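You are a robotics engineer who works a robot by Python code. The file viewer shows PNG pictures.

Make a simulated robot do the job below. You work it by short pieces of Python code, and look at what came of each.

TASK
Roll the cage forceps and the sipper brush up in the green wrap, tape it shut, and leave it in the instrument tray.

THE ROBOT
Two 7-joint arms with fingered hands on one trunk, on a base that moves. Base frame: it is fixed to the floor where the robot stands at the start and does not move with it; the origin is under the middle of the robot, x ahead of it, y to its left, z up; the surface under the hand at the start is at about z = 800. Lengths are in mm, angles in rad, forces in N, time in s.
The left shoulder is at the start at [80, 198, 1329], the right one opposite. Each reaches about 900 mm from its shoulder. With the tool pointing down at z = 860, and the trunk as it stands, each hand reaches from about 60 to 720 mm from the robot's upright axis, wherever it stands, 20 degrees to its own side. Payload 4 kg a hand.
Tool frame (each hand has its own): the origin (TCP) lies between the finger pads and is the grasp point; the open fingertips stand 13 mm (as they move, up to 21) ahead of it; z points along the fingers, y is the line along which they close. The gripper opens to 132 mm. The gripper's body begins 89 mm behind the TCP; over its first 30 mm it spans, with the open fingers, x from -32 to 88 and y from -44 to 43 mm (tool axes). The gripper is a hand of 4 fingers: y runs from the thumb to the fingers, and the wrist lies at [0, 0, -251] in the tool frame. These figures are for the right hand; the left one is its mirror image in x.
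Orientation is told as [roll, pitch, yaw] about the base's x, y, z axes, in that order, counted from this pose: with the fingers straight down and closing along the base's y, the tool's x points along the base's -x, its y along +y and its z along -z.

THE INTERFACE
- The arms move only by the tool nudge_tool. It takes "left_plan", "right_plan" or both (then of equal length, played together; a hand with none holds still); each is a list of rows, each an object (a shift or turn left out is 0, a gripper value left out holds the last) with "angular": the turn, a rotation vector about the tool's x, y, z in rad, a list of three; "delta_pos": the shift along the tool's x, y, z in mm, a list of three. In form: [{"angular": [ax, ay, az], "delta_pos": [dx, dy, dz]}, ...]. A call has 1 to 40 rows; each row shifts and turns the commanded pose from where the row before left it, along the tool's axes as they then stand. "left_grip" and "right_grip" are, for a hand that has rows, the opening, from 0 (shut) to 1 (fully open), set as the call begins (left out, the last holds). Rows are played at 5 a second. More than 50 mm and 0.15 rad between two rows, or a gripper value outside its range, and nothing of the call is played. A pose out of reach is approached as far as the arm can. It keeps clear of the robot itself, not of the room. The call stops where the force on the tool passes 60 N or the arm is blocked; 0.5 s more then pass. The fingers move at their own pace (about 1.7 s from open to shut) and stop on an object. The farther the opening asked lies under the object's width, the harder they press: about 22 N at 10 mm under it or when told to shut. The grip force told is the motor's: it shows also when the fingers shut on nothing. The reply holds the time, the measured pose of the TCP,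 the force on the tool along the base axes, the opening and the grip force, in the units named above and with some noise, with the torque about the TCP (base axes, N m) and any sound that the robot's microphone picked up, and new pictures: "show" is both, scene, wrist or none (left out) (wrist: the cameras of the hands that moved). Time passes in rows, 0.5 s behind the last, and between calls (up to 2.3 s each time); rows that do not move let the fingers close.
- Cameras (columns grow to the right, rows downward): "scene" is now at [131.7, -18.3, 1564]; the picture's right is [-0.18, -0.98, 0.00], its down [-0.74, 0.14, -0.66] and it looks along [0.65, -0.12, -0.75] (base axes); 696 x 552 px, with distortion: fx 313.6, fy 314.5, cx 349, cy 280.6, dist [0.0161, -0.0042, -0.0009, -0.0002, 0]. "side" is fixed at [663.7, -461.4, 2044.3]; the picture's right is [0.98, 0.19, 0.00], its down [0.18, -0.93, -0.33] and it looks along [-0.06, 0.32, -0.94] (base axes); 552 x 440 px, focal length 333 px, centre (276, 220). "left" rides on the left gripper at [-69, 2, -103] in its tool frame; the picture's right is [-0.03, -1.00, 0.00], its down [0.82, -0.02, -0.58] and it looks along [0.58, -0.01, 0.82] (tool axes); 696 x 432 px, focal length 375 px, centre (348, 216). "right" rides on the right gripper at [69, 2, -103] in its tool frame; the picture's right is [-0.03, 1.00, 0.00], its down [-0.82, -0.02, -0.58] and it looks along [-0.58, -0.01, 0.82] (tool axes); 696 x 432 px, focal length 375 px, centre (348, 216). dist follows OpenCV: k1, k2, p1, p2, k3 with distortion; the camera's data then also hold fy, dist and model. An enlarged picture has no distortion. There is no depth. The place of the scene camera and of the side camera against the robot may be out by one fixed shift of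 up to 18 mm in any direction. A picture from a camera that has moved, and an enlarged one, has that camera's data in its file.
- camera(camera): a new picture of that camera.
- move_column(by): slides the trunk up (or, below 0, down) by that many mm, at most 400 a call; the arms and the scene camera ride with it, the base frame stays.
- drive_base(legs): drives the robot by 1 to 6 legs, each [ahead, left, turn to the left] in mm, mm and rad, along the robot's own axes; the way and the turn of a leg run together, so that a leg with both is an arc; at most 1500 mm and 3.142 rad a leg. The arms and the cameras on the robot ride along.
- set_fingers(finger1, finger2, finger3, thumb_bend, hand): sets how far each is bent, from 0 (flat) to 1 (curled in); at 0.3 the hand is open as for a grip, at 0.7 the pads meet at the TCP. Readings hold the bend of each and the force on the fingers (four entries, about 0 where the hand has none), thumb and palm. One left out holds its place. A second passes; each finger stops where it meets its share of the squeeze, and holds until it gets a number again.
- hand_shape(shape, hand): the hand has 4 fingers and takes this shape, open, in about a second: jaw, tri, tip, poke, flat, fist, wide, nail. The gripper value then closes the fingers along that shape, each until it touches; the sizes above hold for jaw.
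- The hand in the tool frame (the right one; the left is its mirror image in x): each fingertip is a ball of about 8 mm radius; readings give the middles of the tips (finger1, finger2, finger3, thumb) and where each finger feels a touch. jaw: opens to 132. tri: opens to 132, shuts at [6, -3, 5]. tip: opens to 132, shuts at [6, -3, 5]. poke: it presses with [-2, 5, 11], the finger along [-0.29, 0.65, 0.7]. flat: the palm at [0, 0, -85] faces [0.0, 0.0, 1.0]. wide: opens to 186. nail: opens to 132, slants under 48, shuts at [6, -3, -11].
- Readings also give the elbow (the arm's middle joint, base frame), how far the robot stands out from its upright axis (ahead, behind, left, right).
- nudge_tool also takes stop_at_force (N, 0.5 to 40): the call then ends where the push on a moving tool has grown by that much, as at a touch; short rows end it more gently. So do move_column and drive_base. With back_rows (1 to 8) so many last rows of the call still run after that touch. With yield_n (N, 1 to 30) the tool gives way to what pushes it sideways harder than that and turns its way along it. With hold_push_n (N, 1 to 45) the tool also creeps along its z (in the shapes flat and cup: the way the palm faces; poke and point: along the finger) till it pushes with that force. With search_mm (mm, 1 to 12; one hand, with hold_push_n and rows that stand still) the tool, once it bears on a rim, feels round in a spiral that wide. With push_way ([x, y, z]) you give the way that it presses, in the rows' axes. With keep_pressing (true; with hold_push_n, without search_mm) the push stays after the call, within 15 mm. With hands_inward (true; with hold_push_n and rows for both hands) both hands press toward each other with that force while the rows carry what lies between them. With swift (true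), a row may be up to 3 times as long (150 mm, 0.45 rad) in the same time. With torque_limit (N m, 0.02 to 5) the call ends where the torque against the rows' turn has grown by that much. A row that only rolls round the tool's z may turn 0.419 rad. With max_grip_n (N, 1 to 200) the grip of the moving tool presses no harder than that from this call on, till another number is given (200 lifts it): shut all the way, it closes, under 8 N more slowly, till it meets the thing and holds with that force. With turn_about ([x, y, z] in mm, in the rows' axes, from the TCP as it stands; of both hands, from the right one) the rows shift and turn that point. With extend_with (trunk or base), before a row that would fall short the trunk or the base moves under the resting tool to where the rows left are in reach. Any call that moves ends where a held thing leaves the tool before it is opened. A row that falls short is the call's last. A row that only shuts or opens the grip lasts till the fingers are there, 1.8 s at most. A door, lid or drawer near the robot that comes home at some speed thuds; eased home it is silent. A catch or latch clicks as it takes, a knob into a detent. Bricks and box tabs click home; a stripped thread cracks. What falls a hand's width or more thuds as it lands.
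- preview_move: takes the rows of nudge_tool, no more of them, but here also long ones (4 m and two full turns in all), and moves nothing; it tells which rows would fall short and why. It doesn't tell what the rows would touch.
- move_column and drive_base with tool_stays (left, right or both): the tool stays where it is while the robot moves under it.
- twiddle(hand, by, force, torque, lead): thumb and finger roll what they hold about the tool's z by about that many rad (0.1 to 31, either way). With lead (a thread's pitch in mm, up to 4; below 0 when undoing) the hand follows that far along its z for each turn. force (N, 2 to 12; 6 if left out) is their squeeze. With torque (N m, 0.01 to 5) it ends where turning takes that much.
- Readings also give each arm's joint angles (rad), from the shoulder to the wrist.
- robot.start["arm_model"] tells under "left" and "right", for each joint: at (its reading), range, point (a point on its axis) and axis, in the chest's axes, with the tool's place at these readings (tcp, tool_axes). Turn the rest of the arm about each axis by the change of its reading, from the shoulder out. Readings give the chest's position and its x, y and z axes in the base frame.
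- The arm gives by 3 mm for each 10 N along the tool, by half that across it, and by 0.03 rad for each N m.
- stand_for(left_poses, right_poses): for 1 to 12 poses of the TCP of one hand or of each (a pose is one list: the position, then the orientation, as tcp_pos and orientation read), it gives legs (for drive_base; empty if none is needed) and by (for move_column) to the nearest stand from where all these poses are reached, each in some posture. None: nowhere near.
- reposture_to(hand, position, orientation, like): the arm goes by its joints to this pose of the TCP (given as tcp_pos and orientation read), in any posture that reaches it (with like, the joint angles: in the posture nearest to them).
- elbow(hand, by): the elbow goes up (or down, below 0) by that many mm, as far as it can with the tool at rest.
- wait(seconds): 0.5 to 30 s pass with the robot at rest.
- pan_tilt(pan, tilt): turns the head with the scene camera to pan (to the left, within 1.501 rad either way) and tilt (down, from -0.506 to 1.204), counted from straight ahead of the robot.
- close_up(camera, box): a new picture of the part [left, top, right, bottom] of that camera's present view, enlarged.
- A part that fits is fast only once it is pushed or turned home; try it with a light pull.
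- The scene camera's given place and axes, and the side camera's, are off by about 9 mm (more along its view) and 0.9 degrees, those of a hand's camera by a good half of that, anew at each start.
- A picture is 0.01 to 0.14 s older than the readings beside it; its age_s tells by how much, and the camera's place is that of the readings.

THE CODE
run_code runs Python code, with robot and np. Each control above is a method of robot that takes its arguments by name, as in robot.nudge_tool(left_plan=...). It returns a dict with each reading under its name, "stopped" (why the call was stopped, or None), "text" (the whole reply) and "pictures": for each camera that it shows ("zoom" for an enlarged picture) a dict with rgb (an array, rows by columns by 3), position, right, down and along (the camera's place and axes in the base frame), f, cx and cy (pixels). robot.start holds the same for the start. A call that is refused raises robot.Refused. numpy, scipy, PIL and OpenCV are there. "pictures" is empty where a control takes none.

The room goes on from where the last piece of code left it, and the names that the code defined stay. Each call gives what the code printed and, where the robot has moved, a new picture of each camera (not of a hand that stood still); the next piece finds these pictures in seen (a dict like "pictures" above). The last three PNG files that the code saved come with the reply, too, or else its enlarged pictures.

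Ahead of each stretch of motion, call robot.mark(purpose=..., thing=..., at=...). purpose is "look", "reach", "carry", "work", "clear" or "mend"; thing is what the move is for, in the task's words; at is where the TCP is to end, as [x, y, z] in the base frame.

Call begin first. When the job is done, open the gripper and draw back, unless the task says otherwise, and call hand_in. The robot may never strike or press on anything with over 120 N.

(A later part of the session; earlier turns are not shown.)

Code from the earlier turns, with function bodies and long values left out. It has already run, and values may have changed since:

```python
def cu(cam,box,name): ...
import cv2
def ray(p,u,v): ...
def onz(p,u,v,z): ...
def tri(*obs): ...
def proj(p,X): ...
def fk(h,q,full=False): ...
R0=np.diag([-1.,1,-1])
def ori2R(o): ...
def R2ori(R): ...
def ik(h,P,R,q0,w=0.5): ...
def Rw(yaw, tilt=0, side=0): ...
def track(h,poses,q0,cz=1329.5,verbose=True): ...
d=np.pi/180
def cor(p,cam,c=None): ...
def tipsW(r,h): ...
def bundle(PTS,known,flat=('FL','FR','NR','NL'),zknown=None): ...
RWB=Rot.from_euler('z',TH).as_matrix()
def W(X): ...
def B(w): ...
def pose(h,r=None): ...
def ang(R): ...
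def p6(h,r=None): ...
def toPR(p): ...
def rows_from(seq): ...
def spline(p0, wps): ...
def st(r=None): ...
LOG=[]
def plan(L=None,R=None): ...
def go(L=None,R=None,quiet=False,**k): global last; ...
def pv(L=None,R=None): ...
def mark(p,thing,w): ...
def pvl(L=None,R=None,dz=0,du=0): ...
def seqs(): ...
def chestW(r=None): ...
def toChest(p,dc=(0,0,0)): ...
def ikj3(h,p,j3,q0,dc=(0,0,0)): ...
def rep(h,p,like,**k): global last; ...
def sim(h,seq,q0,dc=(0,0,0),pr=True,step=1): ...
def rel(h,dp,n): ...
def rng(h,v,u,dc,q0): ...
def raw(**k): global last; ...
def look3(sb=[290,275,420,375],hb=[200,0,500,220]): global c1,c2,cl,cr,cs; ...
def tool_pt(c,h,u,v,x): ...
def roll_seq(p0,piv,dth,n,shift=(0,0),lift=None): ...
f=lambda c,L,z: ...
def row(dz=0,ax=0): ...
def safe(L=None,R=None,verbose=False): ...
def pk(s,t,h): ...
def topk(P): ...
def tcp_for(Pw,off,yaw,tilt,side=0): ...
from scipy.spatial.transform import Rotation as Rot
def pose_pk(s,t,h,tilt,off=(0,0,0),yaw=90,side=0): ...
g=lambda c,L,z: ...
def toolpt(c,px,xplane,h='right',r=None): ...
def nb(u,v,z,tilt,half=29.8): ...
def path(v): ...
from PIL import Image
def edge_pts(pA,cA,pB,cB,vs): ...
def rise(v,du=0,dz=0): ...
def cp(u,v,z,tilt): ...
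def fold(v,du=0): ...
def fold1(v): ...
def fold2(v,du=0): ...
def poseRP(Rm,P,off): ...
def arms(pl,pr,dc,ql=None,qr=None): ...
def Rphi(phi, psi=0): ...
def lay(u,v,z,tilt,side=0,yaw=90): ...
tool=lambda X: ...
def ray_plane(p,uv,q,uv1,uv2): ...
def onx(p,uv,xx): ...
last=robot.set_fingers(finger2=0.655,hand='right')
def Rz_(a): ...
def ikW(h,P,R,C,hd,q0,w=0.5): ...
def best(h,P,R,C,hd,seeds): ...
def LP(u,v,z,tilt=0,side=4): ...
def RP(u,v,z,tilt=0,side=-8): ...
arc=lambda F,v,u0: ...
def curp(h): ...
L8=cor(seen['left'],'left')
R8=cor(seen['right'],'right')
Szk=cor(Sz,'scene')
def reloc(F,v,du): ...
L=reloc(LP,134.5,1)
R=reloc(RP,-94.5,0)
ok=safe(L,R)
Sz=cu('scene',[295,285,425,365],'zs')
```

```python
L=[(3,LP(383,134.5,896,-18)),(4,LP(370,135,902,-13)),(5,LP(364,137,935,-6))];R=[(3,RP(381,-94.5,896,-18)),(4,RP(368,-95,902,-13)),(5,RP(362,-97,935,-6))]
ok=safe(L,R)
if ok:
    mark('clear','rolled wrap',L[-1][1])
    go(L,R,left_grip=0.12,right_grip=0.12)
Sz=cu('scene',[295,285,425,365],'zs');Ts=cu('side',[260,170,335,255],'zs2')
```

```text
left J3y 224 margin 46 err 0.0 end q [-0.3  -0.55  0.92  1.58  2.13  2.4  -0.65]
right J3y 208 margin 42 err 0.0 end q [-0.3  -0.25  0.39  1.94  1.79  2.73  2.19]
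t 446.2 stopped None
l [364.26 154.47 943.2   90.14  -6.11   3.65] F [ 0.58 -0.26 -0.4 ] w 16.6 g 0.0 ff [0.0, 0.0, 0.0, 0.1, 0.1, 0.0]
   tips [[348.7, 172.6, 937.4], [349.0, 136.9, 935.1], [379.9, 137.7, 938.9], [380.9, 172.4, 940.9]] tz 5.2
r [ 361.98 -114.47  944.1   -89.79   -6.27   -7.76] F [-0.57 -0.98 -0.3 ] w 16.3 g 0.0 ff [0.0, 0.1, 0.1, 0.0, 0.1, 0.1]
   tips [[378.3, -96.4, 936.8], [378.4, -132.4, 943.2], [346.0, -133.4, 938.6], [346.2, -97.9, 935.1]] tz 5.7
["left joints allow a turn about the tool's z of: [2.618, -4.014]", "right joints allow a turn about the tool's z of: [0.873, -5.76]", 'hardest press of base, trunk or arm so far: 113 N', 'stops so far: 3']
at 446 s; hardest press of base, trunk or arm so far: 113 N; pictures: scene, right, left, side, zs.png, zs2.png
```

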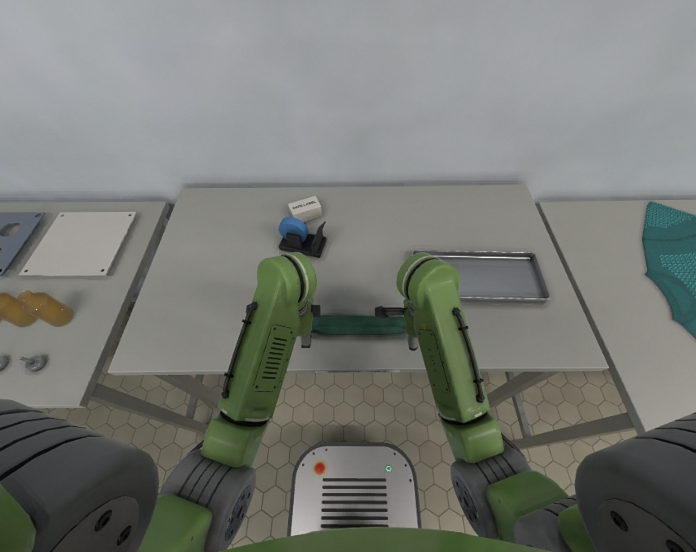

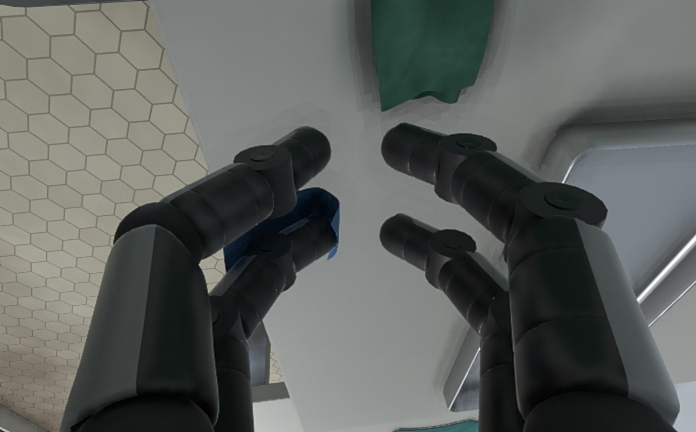

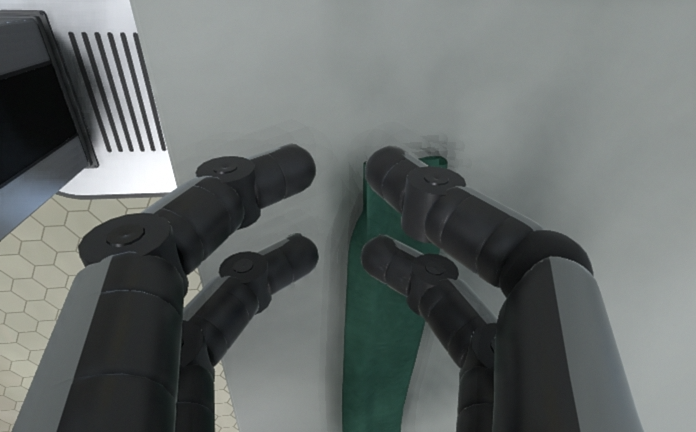

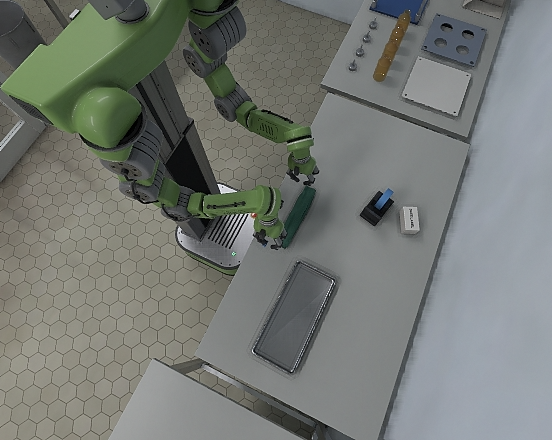

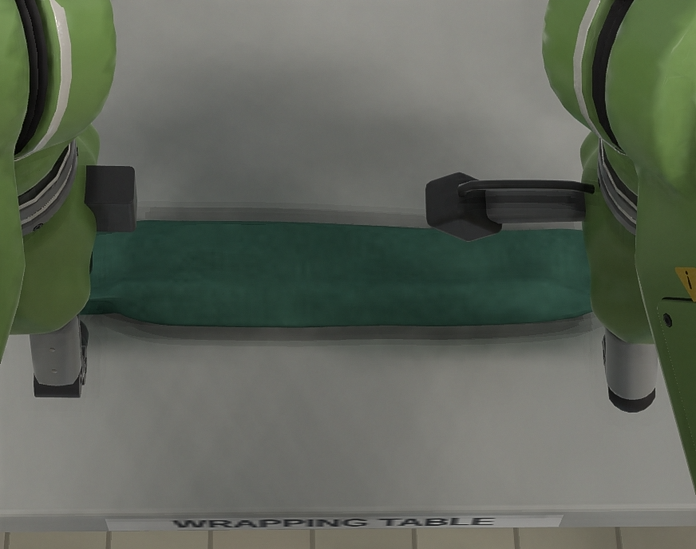

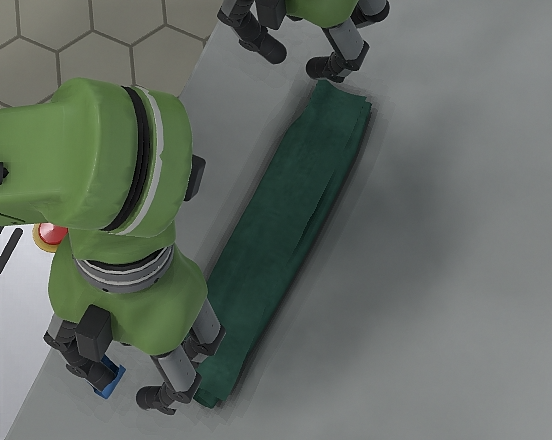

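```python
def enh(p,name,gain=3.0,sc=1):
    a=p['rgb'].astype(float);g=cv2.GaussianBlur(a,(0,0),0.8)
    lo=np.array([0,0,0]);o=np.clip((g-lo)*gain,0,255).astype(np.uint8)
    im=Image.fromarray(o);im=im.resize((im.width*sc,im.height*sc),Image.BICUBIC);im.save(name+'.png')
Ts=robot.close_up(camera='side',box=[272,178,330,242])['pictures']['zoom'];enh(Ts,'e_side',3.0,2)
Lz=robot.close_up(camera='left',box=[300,270,470,432])['pictures']['zoom'];enh(Lz,'e_left',2.6)
Rz=robot.close_up(camera='right',box=[340,0,530,120])['pictures']['zoom'];enh(Rz,'e_right',2.6)
```

```text
at 446 s; hardest press of base, trunk or arm so far: 113 N; pictures: e_side.png, e_left.png, e_right.png
```

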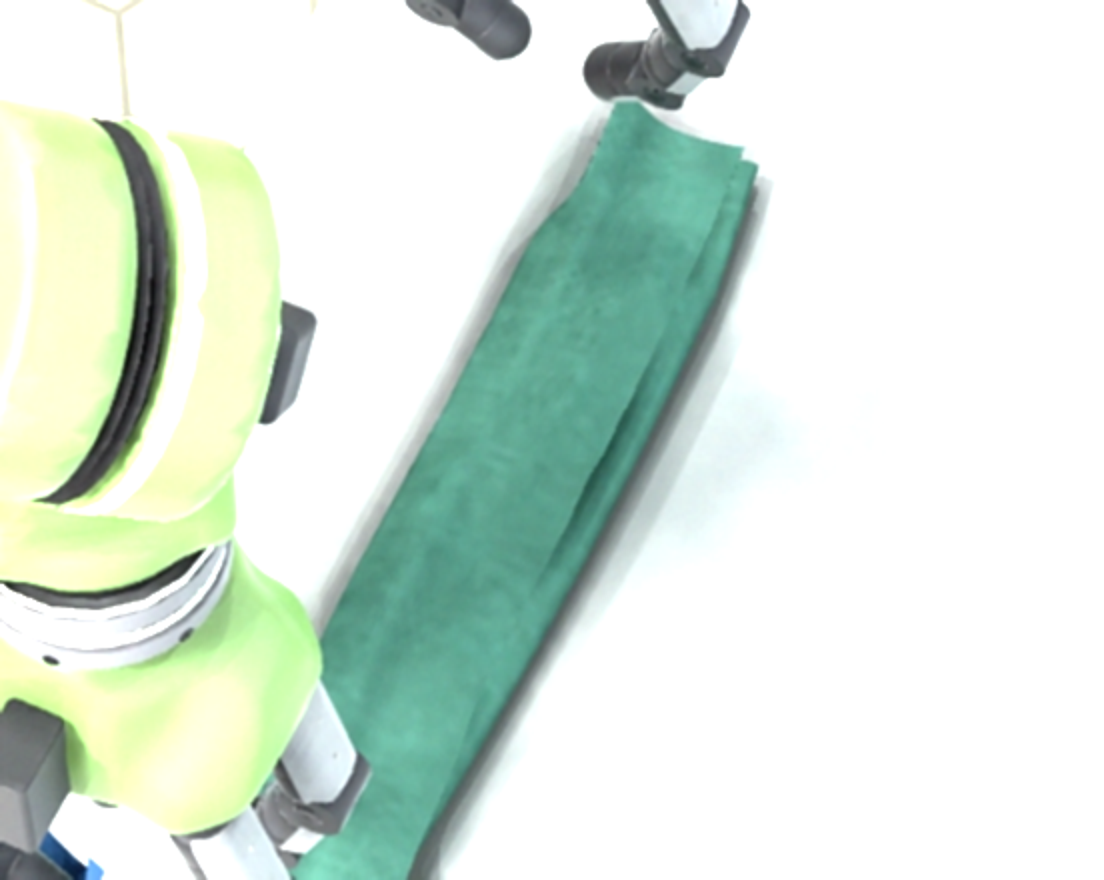

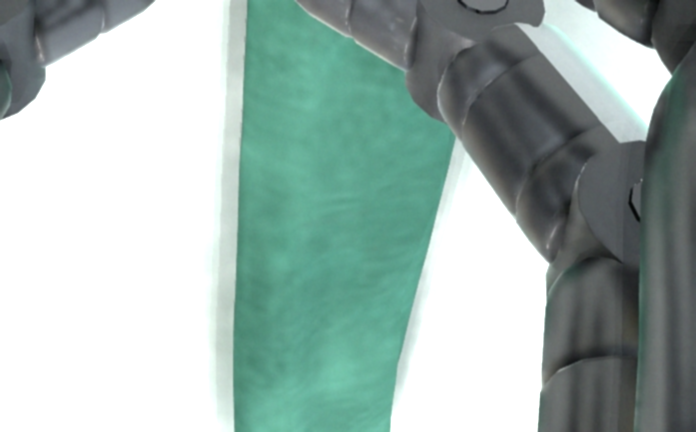

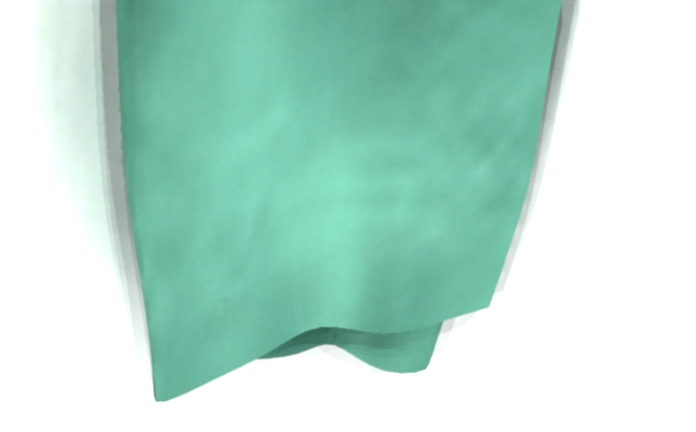

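```python
def RLs(yaw,dip,az=0): return Rz_(-90+az)@Rw(yaw*d,-(90-dip)*d,0)   # left hand pointing to the right, dipping by dip
def R2ori(Rm):
    Rb=RWB@Rm;return Rot.from_matrix(Rb@R0.T).as_euler('xyz')
Pl,Rl=pose('left');print(R2ori(Rl),last['left_orientation'])
C0,Rc0=chestW()
qs=np.array([0.08,-0.42,0.76,1.32,1.76,-2.08,2.6])
for yaw in (140,125,110,90):
  for dip in (5,20):
    q,e=ikW('left',(385,110,1030),RLs(yaw,dip),C0,0,qs,0.3);print(yaw,dip,q,round(e,1))
qe,e=ikW('left',(385,130,1035),RLs(115,12),C0,0,qs,0.3)
q0=np.array(last['left_joint angles'])
for s in np.linspace(0,1,11):
    P,R,pts=fk('left',q0+(qe-q0)*s,True);print(round(s,1),(P+C0).round(0),R[:,2].round(2),(pts[5]+C0).round(0),'J3',pts[2].round(0),'J4',pts[3].round(0))
for tl in (15,0,-10,-18):
    p=pose_pk(400,5,1020-881,tl,(-18,0,7),-90,0);P,R=toChest(p);q,e=ik('right',P,R,np.array(last['right_joint angles']),w=1)
    p=pose_pk(395,22,905-881,tl,(-18,0,7),-90,0);P,R=toChest(p);q2,e2=ik('right',P,R,np.array(last['right_joint angles']),w=1);print(tl,q,round(e,1),q2,round(e2,1))
```

```text
[-0.11 -0.06  1.32] [-0.107, -0.063, 1.324]
140 5 [ 0.38 -0.46  1.51  0.15  2.27 -2.42  2.95] 0.0
140 20 [ 0.34 -0.6   1.61  0.37  1.99 -2.28  2.95] 11.1
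125 5 [ 0.38 -0.42  1.12  0.71  2.39 -2.49  2.95] 0.0
125 20 [ 0.34 -0.56  1.33  0.77  2.11 -2.41  2.95] 0.0
110 5 [ 0.38 -0.3   0.79  1.03  2.46 -2.53  2.83] 0.0
110 20 [ 0.34 -0.42  0.96  1.14  2.22 -2.5   2.89] 0.0
90 5 [ 0.38 -0.28  0.72  1.09  2.47 -2.53  2.51] 0.0
90 20 [ 0.34 -0.38  0.88  1.2   2.24 -2.52  2.58] 0.0
0.0 [362. 155. 947.] [ 0.11  0.06 -0.99] [ 334.  139. 1196.] J3 [  -9.  224. -143.] J4 [  80.  197. -287.]
0.1 [450. 228. 966.] [ 0.4   0.28 -0.87] [ 349.  158. 1185.] J3 [  -8.  217. -144.] J4 [  87.  196. -285.]
0.2 [ 530.  277. 1015.] [ 0.67  0.39 -0.63] [ 362.  178. 1174.] J3 [  -7.  211. -145.] J4 [  93.  195. -284.]
0.3 [ 591.  295. 1081.] [ 0.87  0.38 -0.33] [ 373.  200. 1163.] J3 [  -6.  205. -146.] J4 [  99.  196. -282.]
0.4 [ 627.  283. 1148.] [ 0.97  0.24 -0.02] [ 382.  223. 1152.] J3 [  -4.  199. -148.] J4 [ 106.  198. -280.]
0.5 [ 633.  246. 1200.] [ 0.97 -0.01  0.24] [ 389.  247. 1140.] J3 [  -1.  193. -149.] J4 [ 111.  200. -278.]
0.6 [ 612.  196. 1227.] [ 0.87 -0.3   0.39] [ 393.  272. 1130.] J3 [   1.  188. -150.] J4 [ 117.  203. -276.]
0.7 [ 568.  148. 1221.] [ 0.69 -0.6   0.41] [ 395.  298. 1119.] J3 [   4.  183. -151.] J4 [ 122.  207. -274.]
0.8 [ 509.  114. 1183.] [ 0.46 -0.84  0.3 ] [ 394.  324. 1108.] J3 [   8.  179. -152.] J4 [ 127.  212. -271.]
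0.9 [ 445.  105. 1117.] [ 0.22 -0.97  0.08] [ 391.  350. 1098.] J3 [  12.  175. -153.] J4 [ 131.  218. -268.]
1.0 [ 385.  130. 1035.] [ 0.   -0.98 -0.21] [ 385.  376. 1087.] J3 [  16.  171. -154.] J4 [ 135.  224. -266.]
15 [-0.43 -0.1   1.47  0.44  2.01  2.81  2.36] 0.0 [-0.46  0.19  0.42  1.2   2.02  2.81  2.4 ] 0.0
0 [-0.5  -0.28  1.25  1.08  1.89  2.81  2.39] 0.0 [-0.54  0.14  0.16  1.65  2.11  2.57  2.64] 0.0
-10 [-0.56 -0.24  0.91  1.53  1.79  2.81  2.39] 0.0 [-0.6   0.03  0.17  1.79  2.18  2.32  2.86] 0.0
-18 [-0.61 -0.06  0.43  1.95  1.69  2.81  2.39] 0.0 [-0.65  0.14 -0.21  2.07  2.18  2.19  2.95] 6.8
at 446 s; hardest press of base, trunk or arm so far: 113 N; pictures: none, as the robot has not moved
```

```python
L=[(6,[350,150,1020,90,-22,0])]
ok=safe(L,None)
Pe=np.array([350,115,1035.]);Re=RLs(118,12)
qe,e=ikW('left',Pe,Re,C0,0,qs,0.3);print(qe,e,fk('left',qe,True)[2][2].round(0))
if ok:
    mark('mend','tape',Pe)
    go(L,None,left_grip=0.16,quiet=True)
    try:
        last=robot.reposture_to(hand='left',position=[float(x) for x in B(Pe)],orientation=[float(x) for x in R2ori(Re)],like=[float(x) for x in qe]);LOG.append(last);st();print(last['left_joint angles'])
    except robot.Refused as ex:
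        print('refused',ex)
```

```text
left J3y 223 margin 46 err 0.0 end q [-0.35 -0.73  0.89  2.01  2.19  2.27 -0.52]
[ 0.42 -0.62  1.22  0.91  2.36 -2.58  2.95] 0.0015987236152248047 [ -13.  158. -137.]
refused it found no way there; nothing moved
at 448 s; hardest press of base, trunk or arm so far: 113 N; pictures: scene, left, side
```

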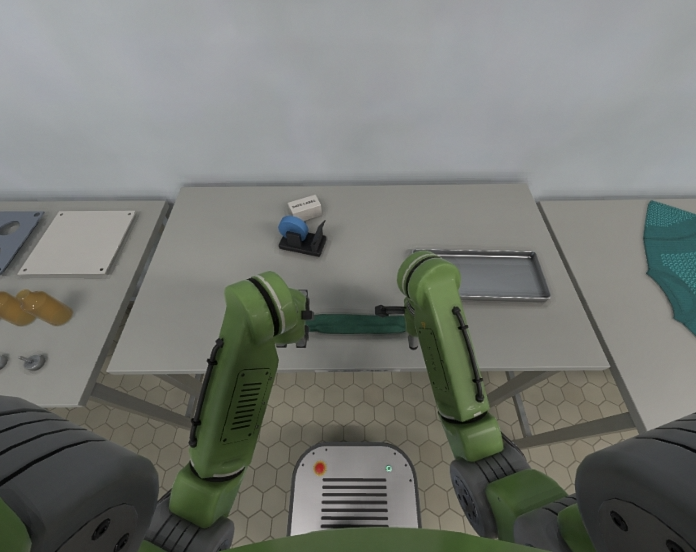

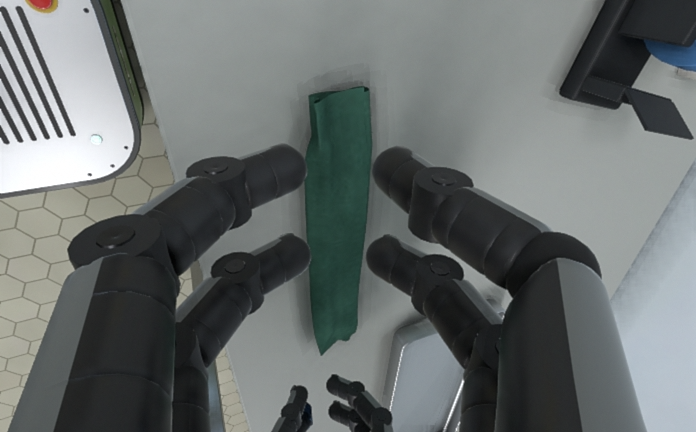

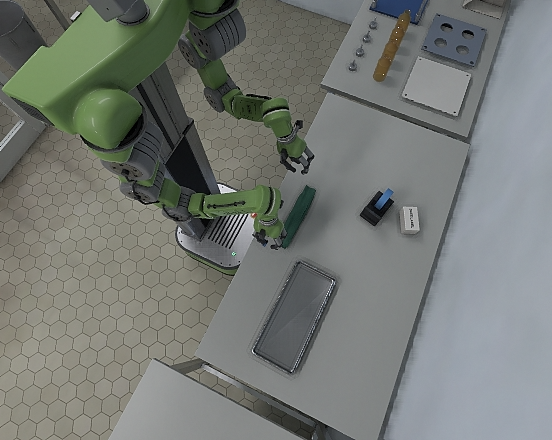

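```python
C0,Rc0=chestW();q0=np.array(last['left_joint angles']);print(q0,C0)
Pe=np.array([400,80,1035.]);Re=RLs(112,14)
qe,e=ikW('left',Pe,Re,C0,0,np.array([0.1,-0.2,0.6,1.3,2.1,-2.3,2.7]),0.3);print(qe,e,fk('left',qe,True)[2][2].round(0))
for s in np.linspace(0,1,11):
    q=q0+(qe-q0)*s;P,R,pts=fk('left',q,True);print(round(s,1),q.round(2),(P+C0).round(0),R[:,2].round(2),(pts[5]+C0).round(0),'J3',pts[2].round(0),'J4',pts[3].round(0))
def dev(qa,qb):
    Ps=np.array([fk('left',qa+(qb-qa)*s)[0] for s in np.linspace(0,1,21)]);a,b=Ps[0],Ps[-1];u_=(b-a)/np.linalg.norm(b-a)
    return max(np.linalg.norm((p-a)-((p-a)@u_)*u_) for p in Ps)
for s in (0.5,0.55,0.6,0.65,0.7):
    qm=q0+(qe-q0)*s;print(s,round(dev(q0,qm)),round(dev(qm,qe)))
```

```text
[-0.35 -0.74  0.89  2.04  2.17  2.3  -0.55] [ -29.16   27.31 1390.1 ]
[ 0.27 -0.25  0.67  1.29  2.25 -2.38  2.93] 0.0002650857866981127 [  36.  187. -162.]
0.0 [-0.35 -0.74  0.89  2.04  2.17  2.3  -0.55] [ 346.  149. 1021.] [ 0.38 -0.   -0.93] [ 251.  150. 1254.] J3 [ -30.  237. -124.] J4 [  28.  216. -284.]
0.1 [-0.29 -0.69  0.87  1.96  2.18  1.83 -0.2 ] [ 431.  209. 1049.] [ 0.63  0.21 -0.75] [ 272.  158. 1237.] J3 [ -27.  229. -129.] J4 [  36.  210. -288.]
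0.2 [-0.23 -0.64  0.85  1.89  2.18  1.36  0.15] [ 500.  248. 1104.] [ 0.83  0.32 -0.46] [ 292.  168. 1220.] J3 [ -22.  221. -134.] J4 [  46.  205. -291.]
0.3 [-0.17 -0.6   0.83  1.81  2.19  0.9   0.49] [ 548.  257. 1169.] [ 0.94  0.3  -0.14] [ 311.  181. 1204.] J3 [ -17.  213. -139.] J4 [  56.  201. -294.]
0.4 [-0.1  -0.55  0.8   1.74  2.2   0.43  0.84] [ 573.  238. 1229.] [0.97 0.17 0.17] [ 329.  196. 1187.] J3 [ -11.  207. -143.] J4 [  67.  199. -296.]
0.5 [-0.04 -0.5   0.78  1.66  2.21 -0.04  1.19] [ 576.  197. 1269.] [ 0.92 -0.07  0.39] [ 346.  213. 1171.] J3 [  -4.  201. -148.] J4 [  78.  198. -298.]
0.6 [ 0.02 -0.45  0.76  1.59  2.22 -0.51  1.54] [ 560.  144. 1280.] [ 0.79 -0.35  0.49] [ 360.  232. 1156.] J3 [   3.  196. -151.] J4 [  89.  198. -300.]
0.7 [ 0.08 -0.4   0.74  1.52  2.23 -0.98  1.88] [ 529.   94. 1256.] [ 0.62 -0.63  0.46] [ 374.  253. 1140.] J3 [  11.  192. -155.] J4 [ 101.  200. -301.]
0.8 [ 0.15 -0.35  0.71  1.44  2.24 -1.44  2.23] [ 488.   60. 1202.] [ 0.41 -0.86  0.31] [ 385.  275. 1125.] J3 [  19.  189. -158.] J4 [ 112.  203. -302.]
0.9 [ 0.21 -0.3   0.69  1.37  2.24 -1.91  2.58] [ 443.   53. 1124.] [ 0.2  -0.98  0.06] [ 393.  299. 1110.] J3 [  27.  187. -160.] J4 [ 123.  208. -302.]
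1.0 [ 0.27 -0.25  0.67  1.29  2.25 -2.38  2.93] [ 400.   80. 1035.] [ 0.   -0.97 -0.24] [ 400.  324. 1096.] J3 [  36.  187. -162.] J4 [ 133.  214. -301.]
0.5 95 94
0.55 112 78
0.6 129 63
0.65 147 49
0.7 165 36
at 448 s; hardest press of base, trunk or arm so far: 113 N; pictures: none, as the robot has not moved
```

```python
def repo(h,q):
    global last
    C,Rc=chestW();P,R=fk(h,q);P=Rc@P+C;R=Rc@R
    last=robot.reposture_to(hand=h,position=[float(x) for x in B(P)],orientation=[float(x) for x in R2ori(R)],like=[float(x) for x in q]);LOG.append(last)
    print(last['stopped'],last[h+'_joint angles'],chestW()[0])
qm=q0+(qe-q0)*0.62;qe2=qe.copy();qe2[6]=2.8
mark('mend','tape',Pe)
try:
    repo('left',qm)
    if last['left_joint angles'][5]<0 and last['stopped'] is None:
        repo('left',qe2)
except robot.Refused as ex:
    print('refused',ex)
st()
```

```text
refused it found no way there; nothing moved
t 447.8 stopped None
l [ 348.99  150.78 1022.4    89.87  -22.12   -0.11] F [0.29 0.08 0.1 ] w 21.5 g 0.1 ff [0.1, 0.0, 0.1, 0.0, 0.1, 0.0]
   tips [[334.0, 169.2, 1011.2], [333.5, 132.4, 1011.4], [367.0, 133.7, 1024.9], [368.5, 168.2, 1024.5]] tz 4.8
r [ 361.74 -114.33  944.3   -89.78   -6.33   -7.82] F [-0.1   0.39  0.7 ] w 17.1 g 0.1 ff [0.1, 0.0, 0.0, 0.1, 0.0, 0.1]
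   tips [[378.1, -96.2, 937.0], [378.2, -132.3, 943.4], [346.3, -132.2, 939.5], [346.0, -97.7, 935.3]] tz 5.5
["left joints allow a turn about the tool's z of: [2.618, -4.014]", 'hardest press of base, trunk or arm so far: 113 N', 'stops so far: 3']
at 448 s; hardest press of base, trunk or arm so far: 113 N; pictures: scene, side
```

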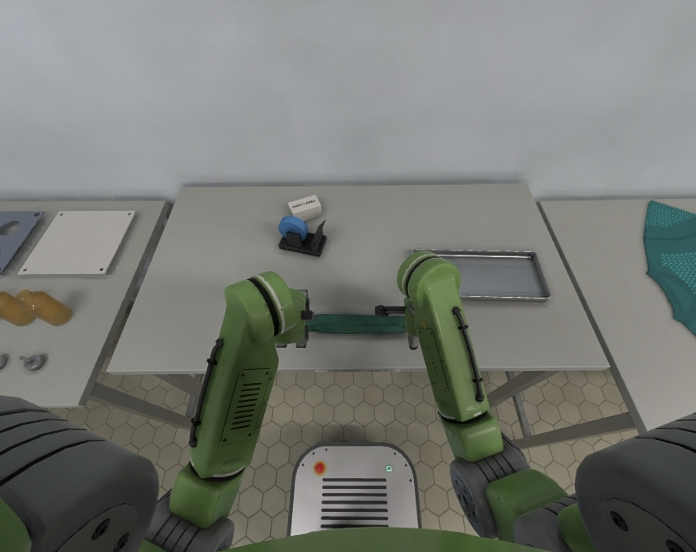

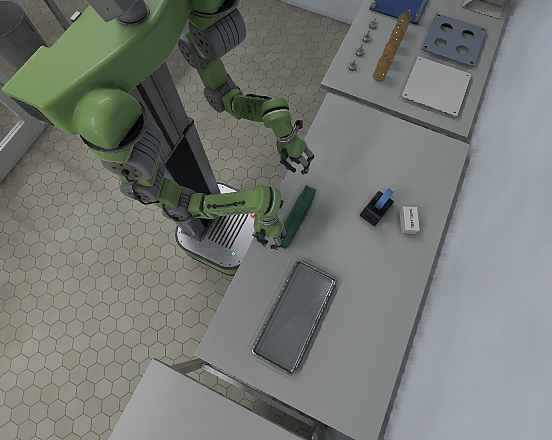

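```python
def rowsPR(PR):
    return [{'delta_pos':[float(x) for x in Ra.T@(Pb-Pa)],'angular':[float(x) for x in Rot.from_matrix(Ra.T@Rb).as_rotvec()]} for (Pa,Ra),(Pb,Rb) in zip(PR[:-1],PR[1:])]
def jpath(h,qa,qb,n): return [fk(h,qa+(qb-qa)*s) for s in np.linspace(0,1,n+1)]
rows=rowsPR(jpath('left',q0,qe2,40))
print(max(np.linalg.norm(r['angular']) for r in rows),max(np.linalg.norm(r['delta_pos']) for r in rows))
for n in (16,20,24,28,40):
    r=robot.preview_move(left_plan=rows[:n]);print(n,r['text'].split('\n')[0],[k for k in r if k not in ('text','pictures','stopped')])
```

```text
0.10257465095476449 28.08708240731346
16 every row is in reach ['every row is in reach', 'left fingertips at the last pose, as now bent (base frame)']
20 every row is in reach ['every row is in reach', 'left fingertips at the last pose, as now bent (base frame)']
24 every row is in reach ['every row is in reach', 'left fingertips at the last pose, as now bent (base frame)']
28 every row is in reach ['every row is in reach', 'left fingertips at the last pose, as now bent (base frame)']
40 every row is in reach ['every row is in reach', 'left fingertips at the last pose, as now bent (base frame)']
at 448 s; hardest press of base, trunk or arm so far: 113 N; pictures: scene, side
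```

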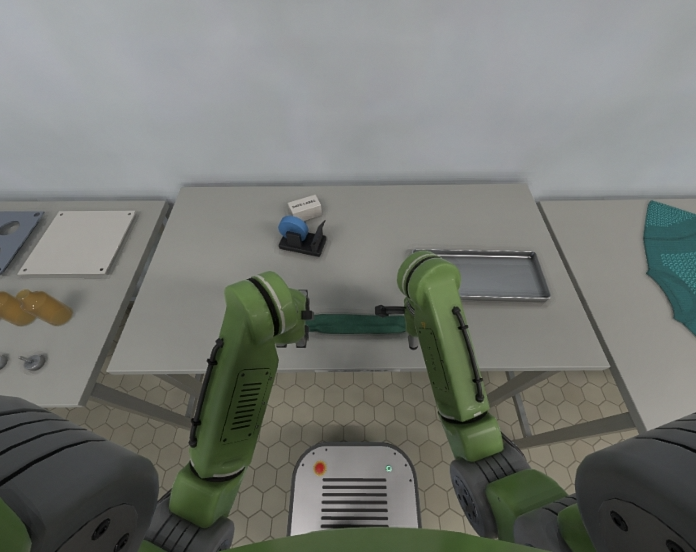

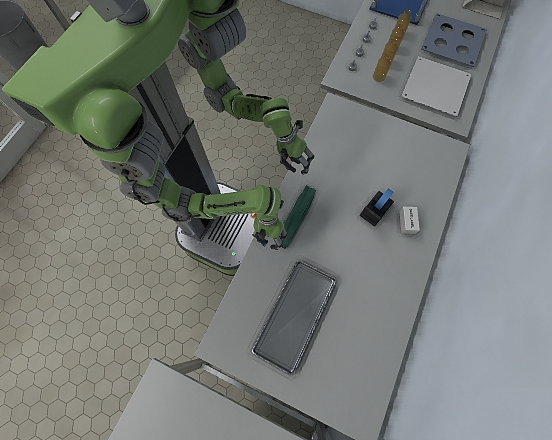

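```python
rows=rowsPR(jpath('left',q0,q0+(qe2-q0)*0.7,24))
mark('mend','tape',Pe)
raw(left_plan=rows)
q=np.array(last['left_joint angles']);print(q,'planned',q0+(qe2-q0)*0.7,fk('left',q,True)[2][2].round(0),chestW()[0])
```

```text
t 454.1 stopped None
l [ 533.09   93.53 1257.4   115.51 -126.26  -39.6 ] F [-0.36 -0.2   0.4 ] w 21.6 g 0.1 ff [0.1, 0.0, 0.1, 0.1, 0.0, 0.1]
   tips [[554.7, 96.7, 1242.9], [528.4, 71.8, 1243.1], [518.1, 84.7, 1275.3], [543.1, 108.5, 1276.5]] tz 4.8
r [ 362.39 -114.47  943.7   -89.8    -6.1    -7.87] F [ 0.42 -0.82 -0.3 ] w 16.4 g 0.0 ff [0.1, 0.0, 0.0, 0.0, 0.0, 0.1]
   tips [[378.7, -96.4, 936.3], [378.8, -132.4, 942.8], [346.8, -133.7, 938.3], [346.6, -97.9, 934.7]] tz 5.7
["left joints allow a turn about the tool's z of: [4.887, -1.396]", 'hardest press of base, trunk or arm so far: 113 N', 'stops so far: 3']
[ 0.08 -0.63  1.17  1.16  2.36 -1.06  1.64] planned [ 0.08 -0.4   0.74  1.52  2.23 -0.98  1.8 ] [ -22.  190. -136.] [ -27.23   29.78 1398.9 ]
at 454 s; hardest press of base, trunk or arm so far: 113 N; pictures: scene, left, side
```

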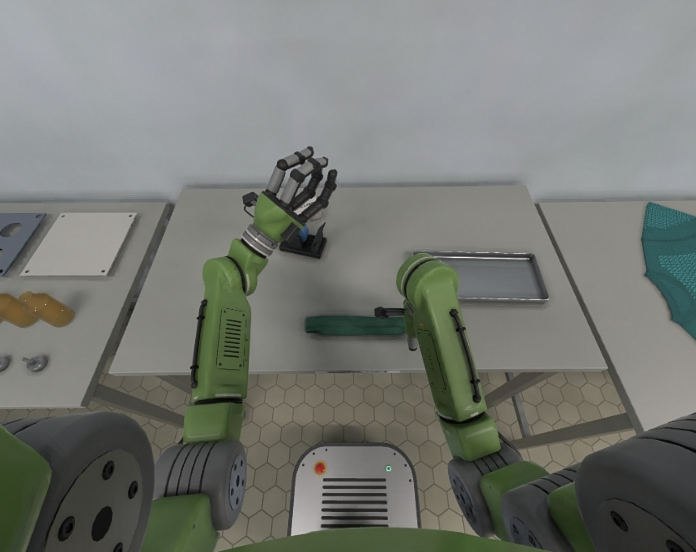

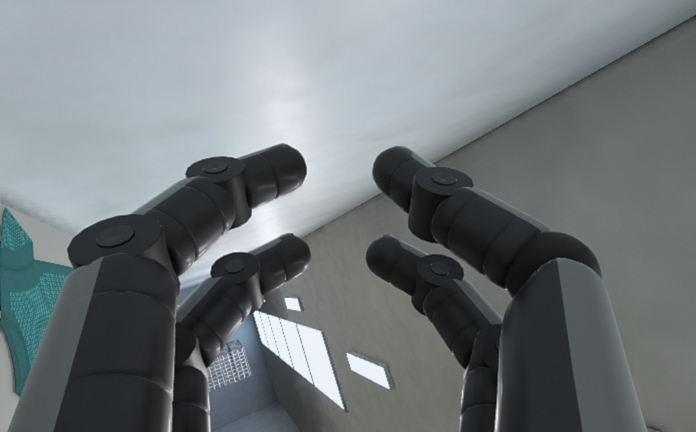

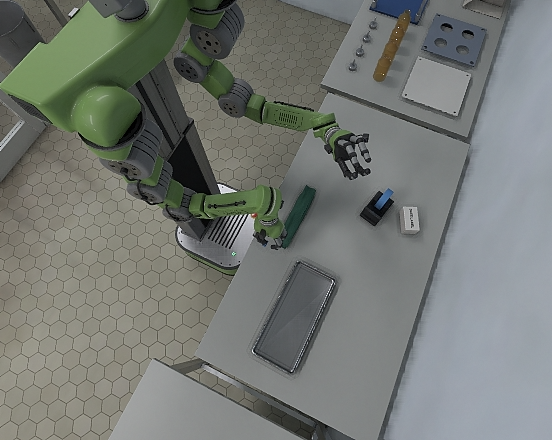

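```python
import re
prev=0
for r in LOG:
    m=re.search(r'hardest press of base, trunk or arm so far: (\d+)',r['text'])
    s=r['stopped']
    if (m and int(m.group(1))>prev) or (s and ('block' in s or 'itself' in s or 'trunk' in s)):
        q=np.array(r['left_joint angles']);print(r['t'],m.group(1) if m else None,q,fk('left',q,True)[2][2].round(0),str(s)[:90])
    if m: prev=max(prev,int(m.group(1)))
J=np.array([fk('left',np.array(r['left_joint angles']),True)[2][2] for r in LOG]);idx=np.argsort(J[:,1])[:14]
for i in idx: print(LOG[i]['t'],J[i].round(0),LOG[i]['left_joint angles'][:4],str(LOG[i]['stopped'])[:40])
```

```text
12.2 113 [ 0.56 -0.77  1.62  0.96  2.32  2.28 -0.83] [ -22.  136. -121.] stopped in row 32 (right hand): the arm was blocked; the commanded pose is now the measure
12.9 113 [ 0.56 -0.76  1.62  0.96  2.32  2.28 -0.83] [ -22.  136. -121.] stopped (left hand): the arm was blocked (arm near the robot's body); the commanded pose i
16.4 113 [ 0.53 -0.77  1.49  1.05  2.35  2.21 -1.1 ] [ -25.  139. -121.] stopped (right hand): the arm was blocked; the commanded pose is now the measured one
12.2 [ -22.  136. -121.] [0.562, -0.766, 1.623, 0.965] stopped in row 32 (right hand): the arm 
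12.9 [ -22.  136. -121.] [0.562, -0.764, 1.625, 0.963] stopped (left hand): the arm was blocked
16.4 [ -25.  139. -121.] [0.525, -0.77, 1.494, 1.049] stopped (right hand): the arm was blocke
14.5 [  -7.  153. -139.] [0.499, -0.597, 1.538, 0.909] None
18.4 [  -9.  156. -138.] [0.459, -0.602, 1.443, 0.946] None
28.7 [  -3.  161. -143.] [0.438, -0.548, 1.4, 0.894] None
27.1 [  -1.  162. -145.] [0.435, -0.529, 1.319, 0.895] None
23.5 [   1.  163. -146.] [0.429, -0.518, 1.339, 0.881] None
25.4 [   2.  164. -146.] [0.431, -0.51, 1.311, 0.883] stopped in row 7 (left hand): the force 
151.2 [ 143.  179. -153.] [-0.272, 0.424, 0.637, 0.51] None
153.1 [ 143.  179. -153.] [-0.271, 0.424, 0.635, 0.513] None
41.6 [ 119.  180. -161.] [-0.408, 0.279, 0.764, 0.602] stopped in row 4 (left hand): the force 
40.1 [ 117.  180. -162.] [-0.408, 0.267, 0.787, 0.607] None
146.9 [ 135.  181. -156.] [-0.276, 0.374, 0.67, 0.553] None
at 454 s; hardest press of base, trunk or arm so far: 113 N; pictures: none, as the robot has not moved
```

```python
Sz=robot.close_up(camera='scene',box=[295,285,425,365])['pictures']['zoom'];enh(Sz,'e_scene',2.2)
qa=np.array(last['left_joint angles']);C0,Rc0=chestW()
Pe=np.array([405,95,1035.]);Re=RLs(112,14)
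qb,e=ikW('left',Pe,Re,C0,0,qa+np.array([0.2,0.1,0,0,0,-1.4,1.1]),0.3);print(qb,e,fk('left',qb,True)[2][2].round(0))
PR=jpath('left',qa,qb,16)
print([(P+C0).round(0).tolist() for P,R in PR[::4]])
rows=rowsPR(PR);t=robot.preview_move(left_plan=rows)['text'];print(t)
if 'fall short' not in t and fk('left',qb,True)[2][2][1]>165:
    raw(left_plan=rows)
    q=np.array(last['left_joint angles']);print(q,fk('left',q,True)[2][2].round(0),chestW()[0])
```

```text
[ 0.3  -0.37  1.01  0.95  2.21 -2.38  2.78] 0.00019496179602801288 [  18.  180. -156.]
[[530.0, 95.0, 1258.0], [502.0, 72.0, 1221.0], [471.0, 61.0, 1167.0], [438.0, 68.0, 1103.0], [405.0, 95.0, 1035.0]]
every row is in reach
left fingertips at the last pose, as now bent (base frame): [[677.0, 40.0, 1008.0], [644.0, 45.0, 1022.0], [655.0, 33.0, 1054.0], [688.0, 28.0, 1041.0]]
t 457.9 stopped None
l [ 407.16   93.24 1033.6    21.91    0.07  -76.15] F [ 0.58 -0.26  0.  ] w 21.6 g 0.1 ff [0.0, 0.0, 0.0, 0.0, 0.0, 0.0]
   tips [[416.8, 94.3, 1009.2], [383.2, 91.4, 1022.6], [398.0, 83.4, 1054.6], [430.4, 85.4, 1042.9]] tz 4.8
r [ 362.25 -114.3   943.8   -89.8    -6.1    -7.87] F [-0.58  0.26  0.5 ] w 17.2 g 0.1 ff [0.0, 0.0, 0.1, 0.1, 0.0, 0.1]
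   tips [[378.6, -96.2, 936.4], [378.7, -132.3, 942.9], [346.5, -132.7, 939.6], [346.5, -97.7, 934.8]] tz 5.4
["left joints allow a turn about the tool's z of: [5.934, -0.524]", 'hardest press of base, trunk or arm so far: 113 N', 'stops so far: 3']
[ 0.3  -0.42  1.15  0.8   2.18 -2.35  2.71] [  11.  177. -153.] [ -27.18   29.99 1398.9 ]
at 458 s; hardest press of base, trunk or arm so far: 113 N; pictures: scene, left, side, e_scene.png
```

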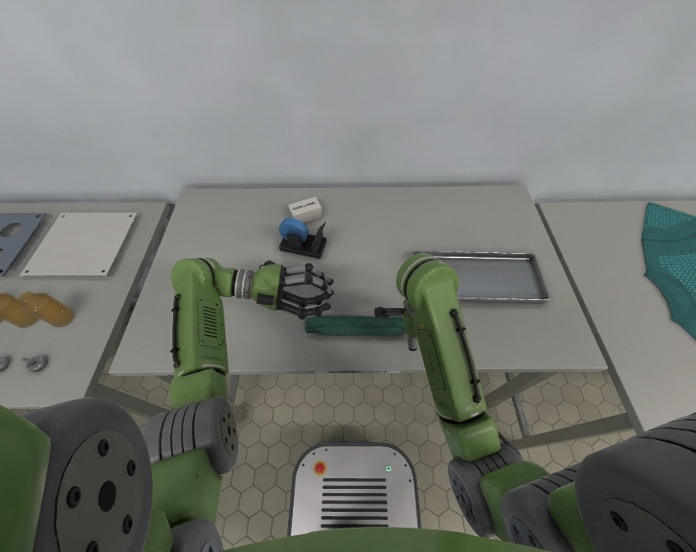

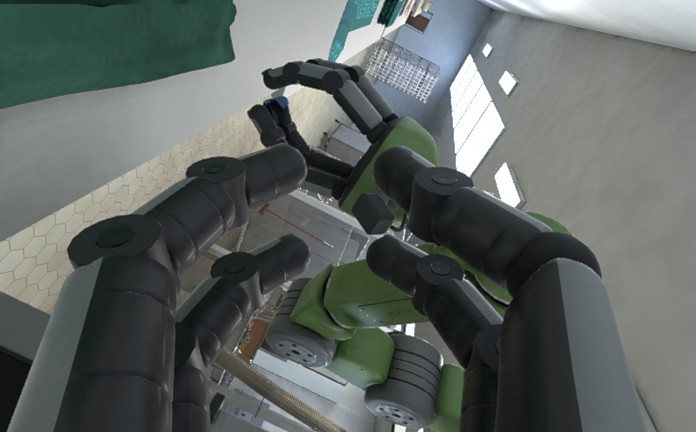

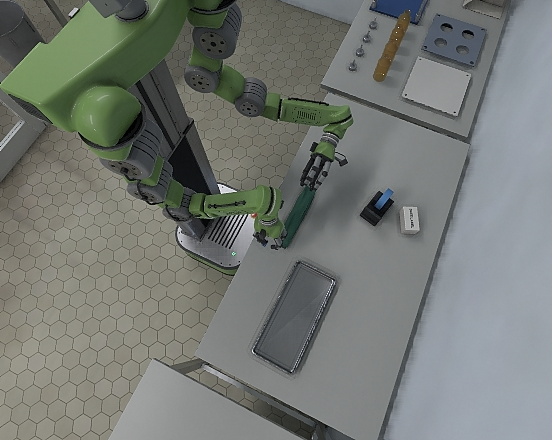

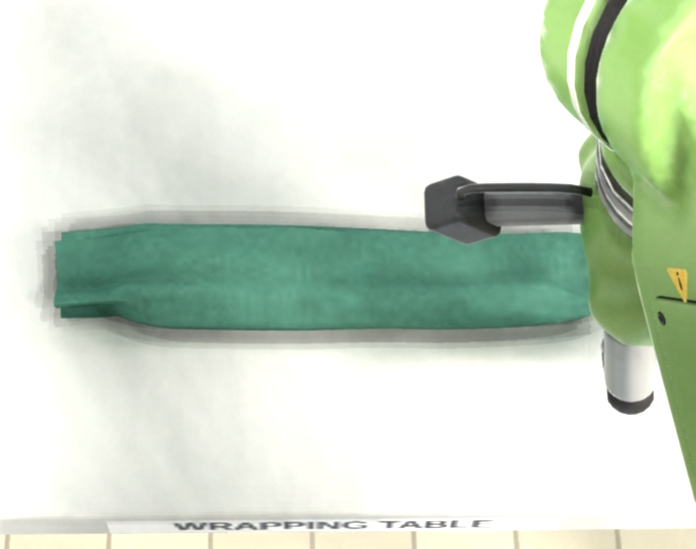

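```python
def RI(u,v,z,tilt=0,side=0,yaw=-90): return pose_pk(u,v,z-881,tilt,(-18,0,7),yaw,side)
R=[(5,[385,-95,985,-90,-9,-5]),(8,RI(455,0,1025,-15))]
ok=safe(None,R);print(ok)
if ok:
    mark('mend','tape',R[-1][1])
    go(None,R,quiet=True)
    last=robot.set_fingers(finger1=0.45,finger2=0.62,finger3=0.45,thumb_bend=0.9,hand='right');LOG.append(last);st();print(last['right_fingertips'],last['right_bend'],last['right_joint angles'])
    for h in ('left','right'):
        Image.fromarray(robot.camera(camera=h)['pictures'][h]['rgb']).save('a_'+h+'.png')
    Sz=cu('scene',[315,255,395,325],'zs')
```

```text
right J3y 193 margin 5 err 0.0 end q [-0.5   0.05  0.51  1.7   1.82  2.73  2.39]
True
t 463.0 stopped None
l [ 407.4    93.51 1033.8    22.26   -0.46  -76.35] F [ 0.97 -0.16 -1.2 ] w 21.6 g 0.0 ff [0.0, 0.0, 0.1, 0.1, 0.1, 0.0]
   tips [[417.1, 94.5, 1009.4], [383.5, 91.6, 1022.7], [398.2, 83.7, 1054.8], [430.6, 85.7, 1043.2]] tz 4.8
r [ 454.24   18.01 1030.9   -89.9   -14.84   -0.21] F [0.92 0.03 0.  ] w 13.8 g 0.1 ff [0.1, 0.0, 0.0, 0.1, 0.1, 0.0]
   tips [[490.3, 35.6, 1032.8], [476.1, -0.3, 1031.7], [420.2, -0.4, 1014.6], [468.9, 36.7, 1053.0]] tz 0.4
['hardest press of base, trunk or arm so far: 113 N', 'stops so far: 3']
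[[17.6, 35.4, 7.3], [-18.3, 21.3, 4.9], [-18.3, -37.1, 7.1], [18.6, 19.9, -17.7]] [0.53, 0.62, 0.52, 0.94] [-0.506, 0.077, 0.443, 1.744, 1.798, 2.759, 2.367]
at 464 s; hardest press of base, trunk or arm so far: 113 N; pictures: scene, right, side, a_left.png, a_right.png, zs.png
```

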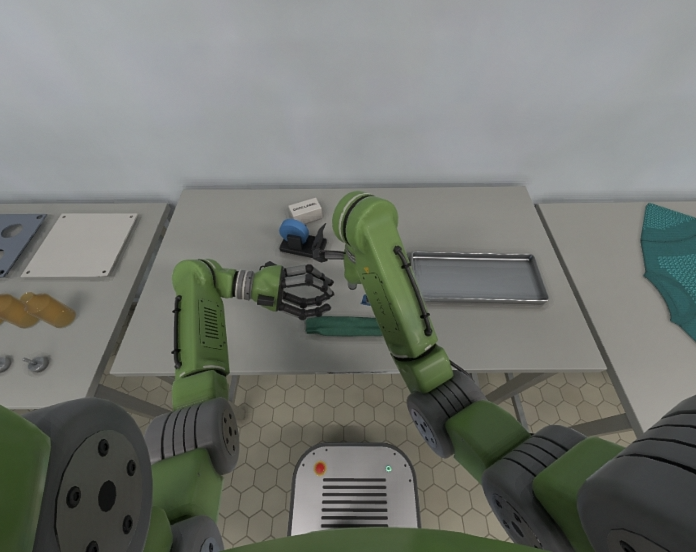

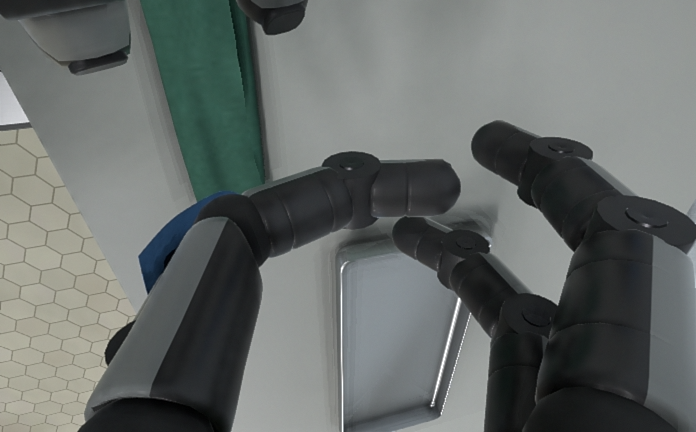

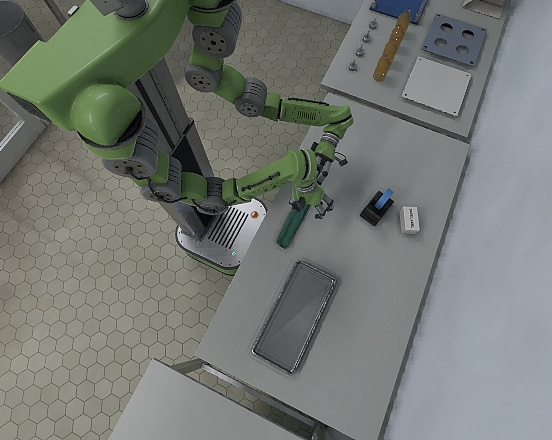

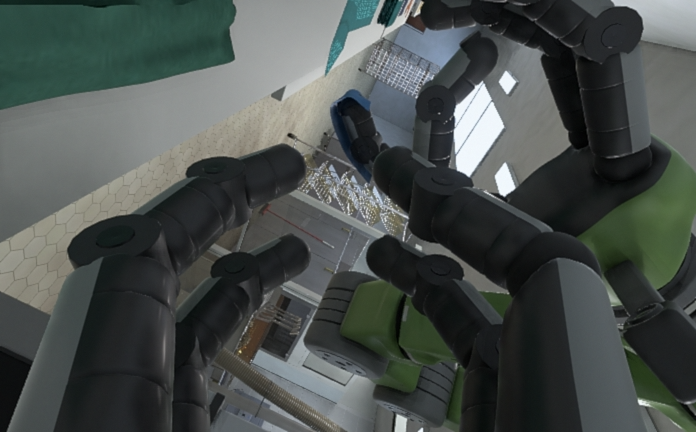

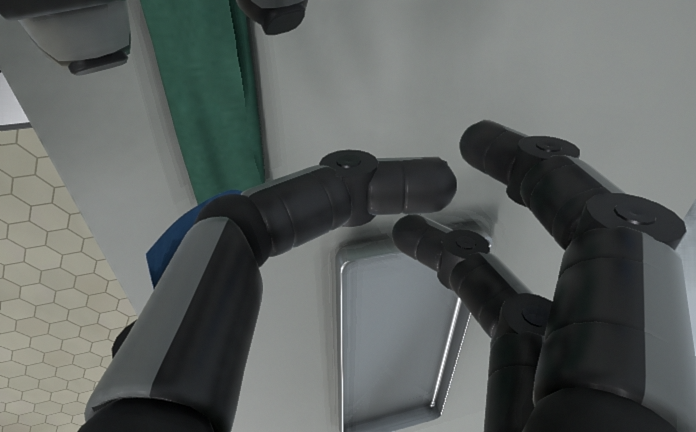

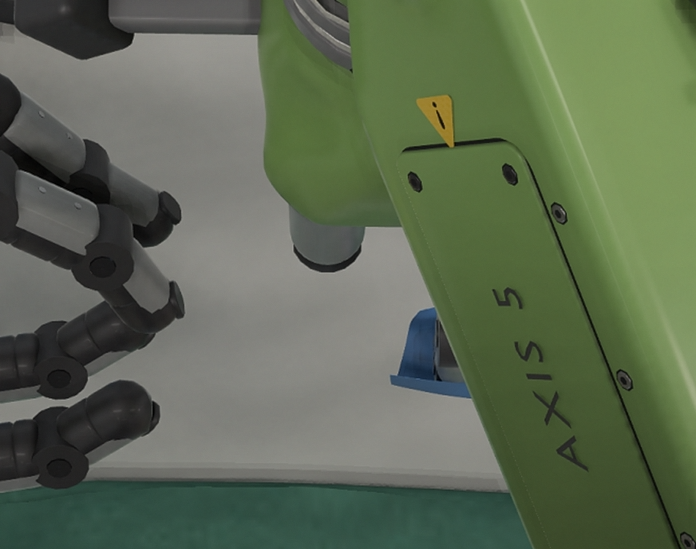

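```python
last=robot.wait(seconds=0.6);LOG.append(last);st();print(last['right_fingertips'],last['right_bend'])
Lz=robot.close_up(camera='left',box=[290,70,450,200])['pictures']['zoom'];enh(Lz,'e_left',2.0)
Rz=robot.close_up(camera='right',box=[90,170,280,340])['pictures']['zoom'];enh(Rz,'e_right',1.6)
Sz=robot.close_up(camera='scene',box=[345,285,385,320])['pictures']['zoom'];enh(Sz,'e_scene',1.6)
```

```text
t 464.3 stopped None
l [ 407.4    93.51 1033.8    22.26   -0.46  -76.35] F [-0.41 -0.    0.6 ] w 21.6 g 0.1 ff [0.0, 0.1, 0.0, 0.0, 0.0, 0.1]
   tips [[417.1, 94.5, 1009.4], [383.5, 91.6, 1022.7], [398.2, 83.7, 1054.8], [430.6, 85.7, 1043.2]] tz 4.8
r [ 454.24   18.01 1031.    -89.9   -14.84   -0.21] F [0.24 0.68 0.3 ] w 26.3 g 0.1 ff [0.0, 0.0, 0.0, 0.1, 0.1, 0.0]
   tips [[502.2, 35.6, 1039.1], [476.1, -0.3, 1031.8], [408.0, 0.1, 1014.0], [467.5, 36.1, 1059.3]] tz -2.5
['hardest press of base, trunk or arm so far: 113 N', 'stops so far: 3']
[[17.5, 48.5, 4.4], [-18.3, 21.3, 4.9], [-17.8, -49.1, 4.7], [18.0, 20.1, -24.0]] [0.45, 0.62, 0.45, 0.92]
at 464 s; hardest press of base, trunk or arm so far: 113 N; pictures: scene, right, side, e_left.png, e_right.png, e_scene.png
```

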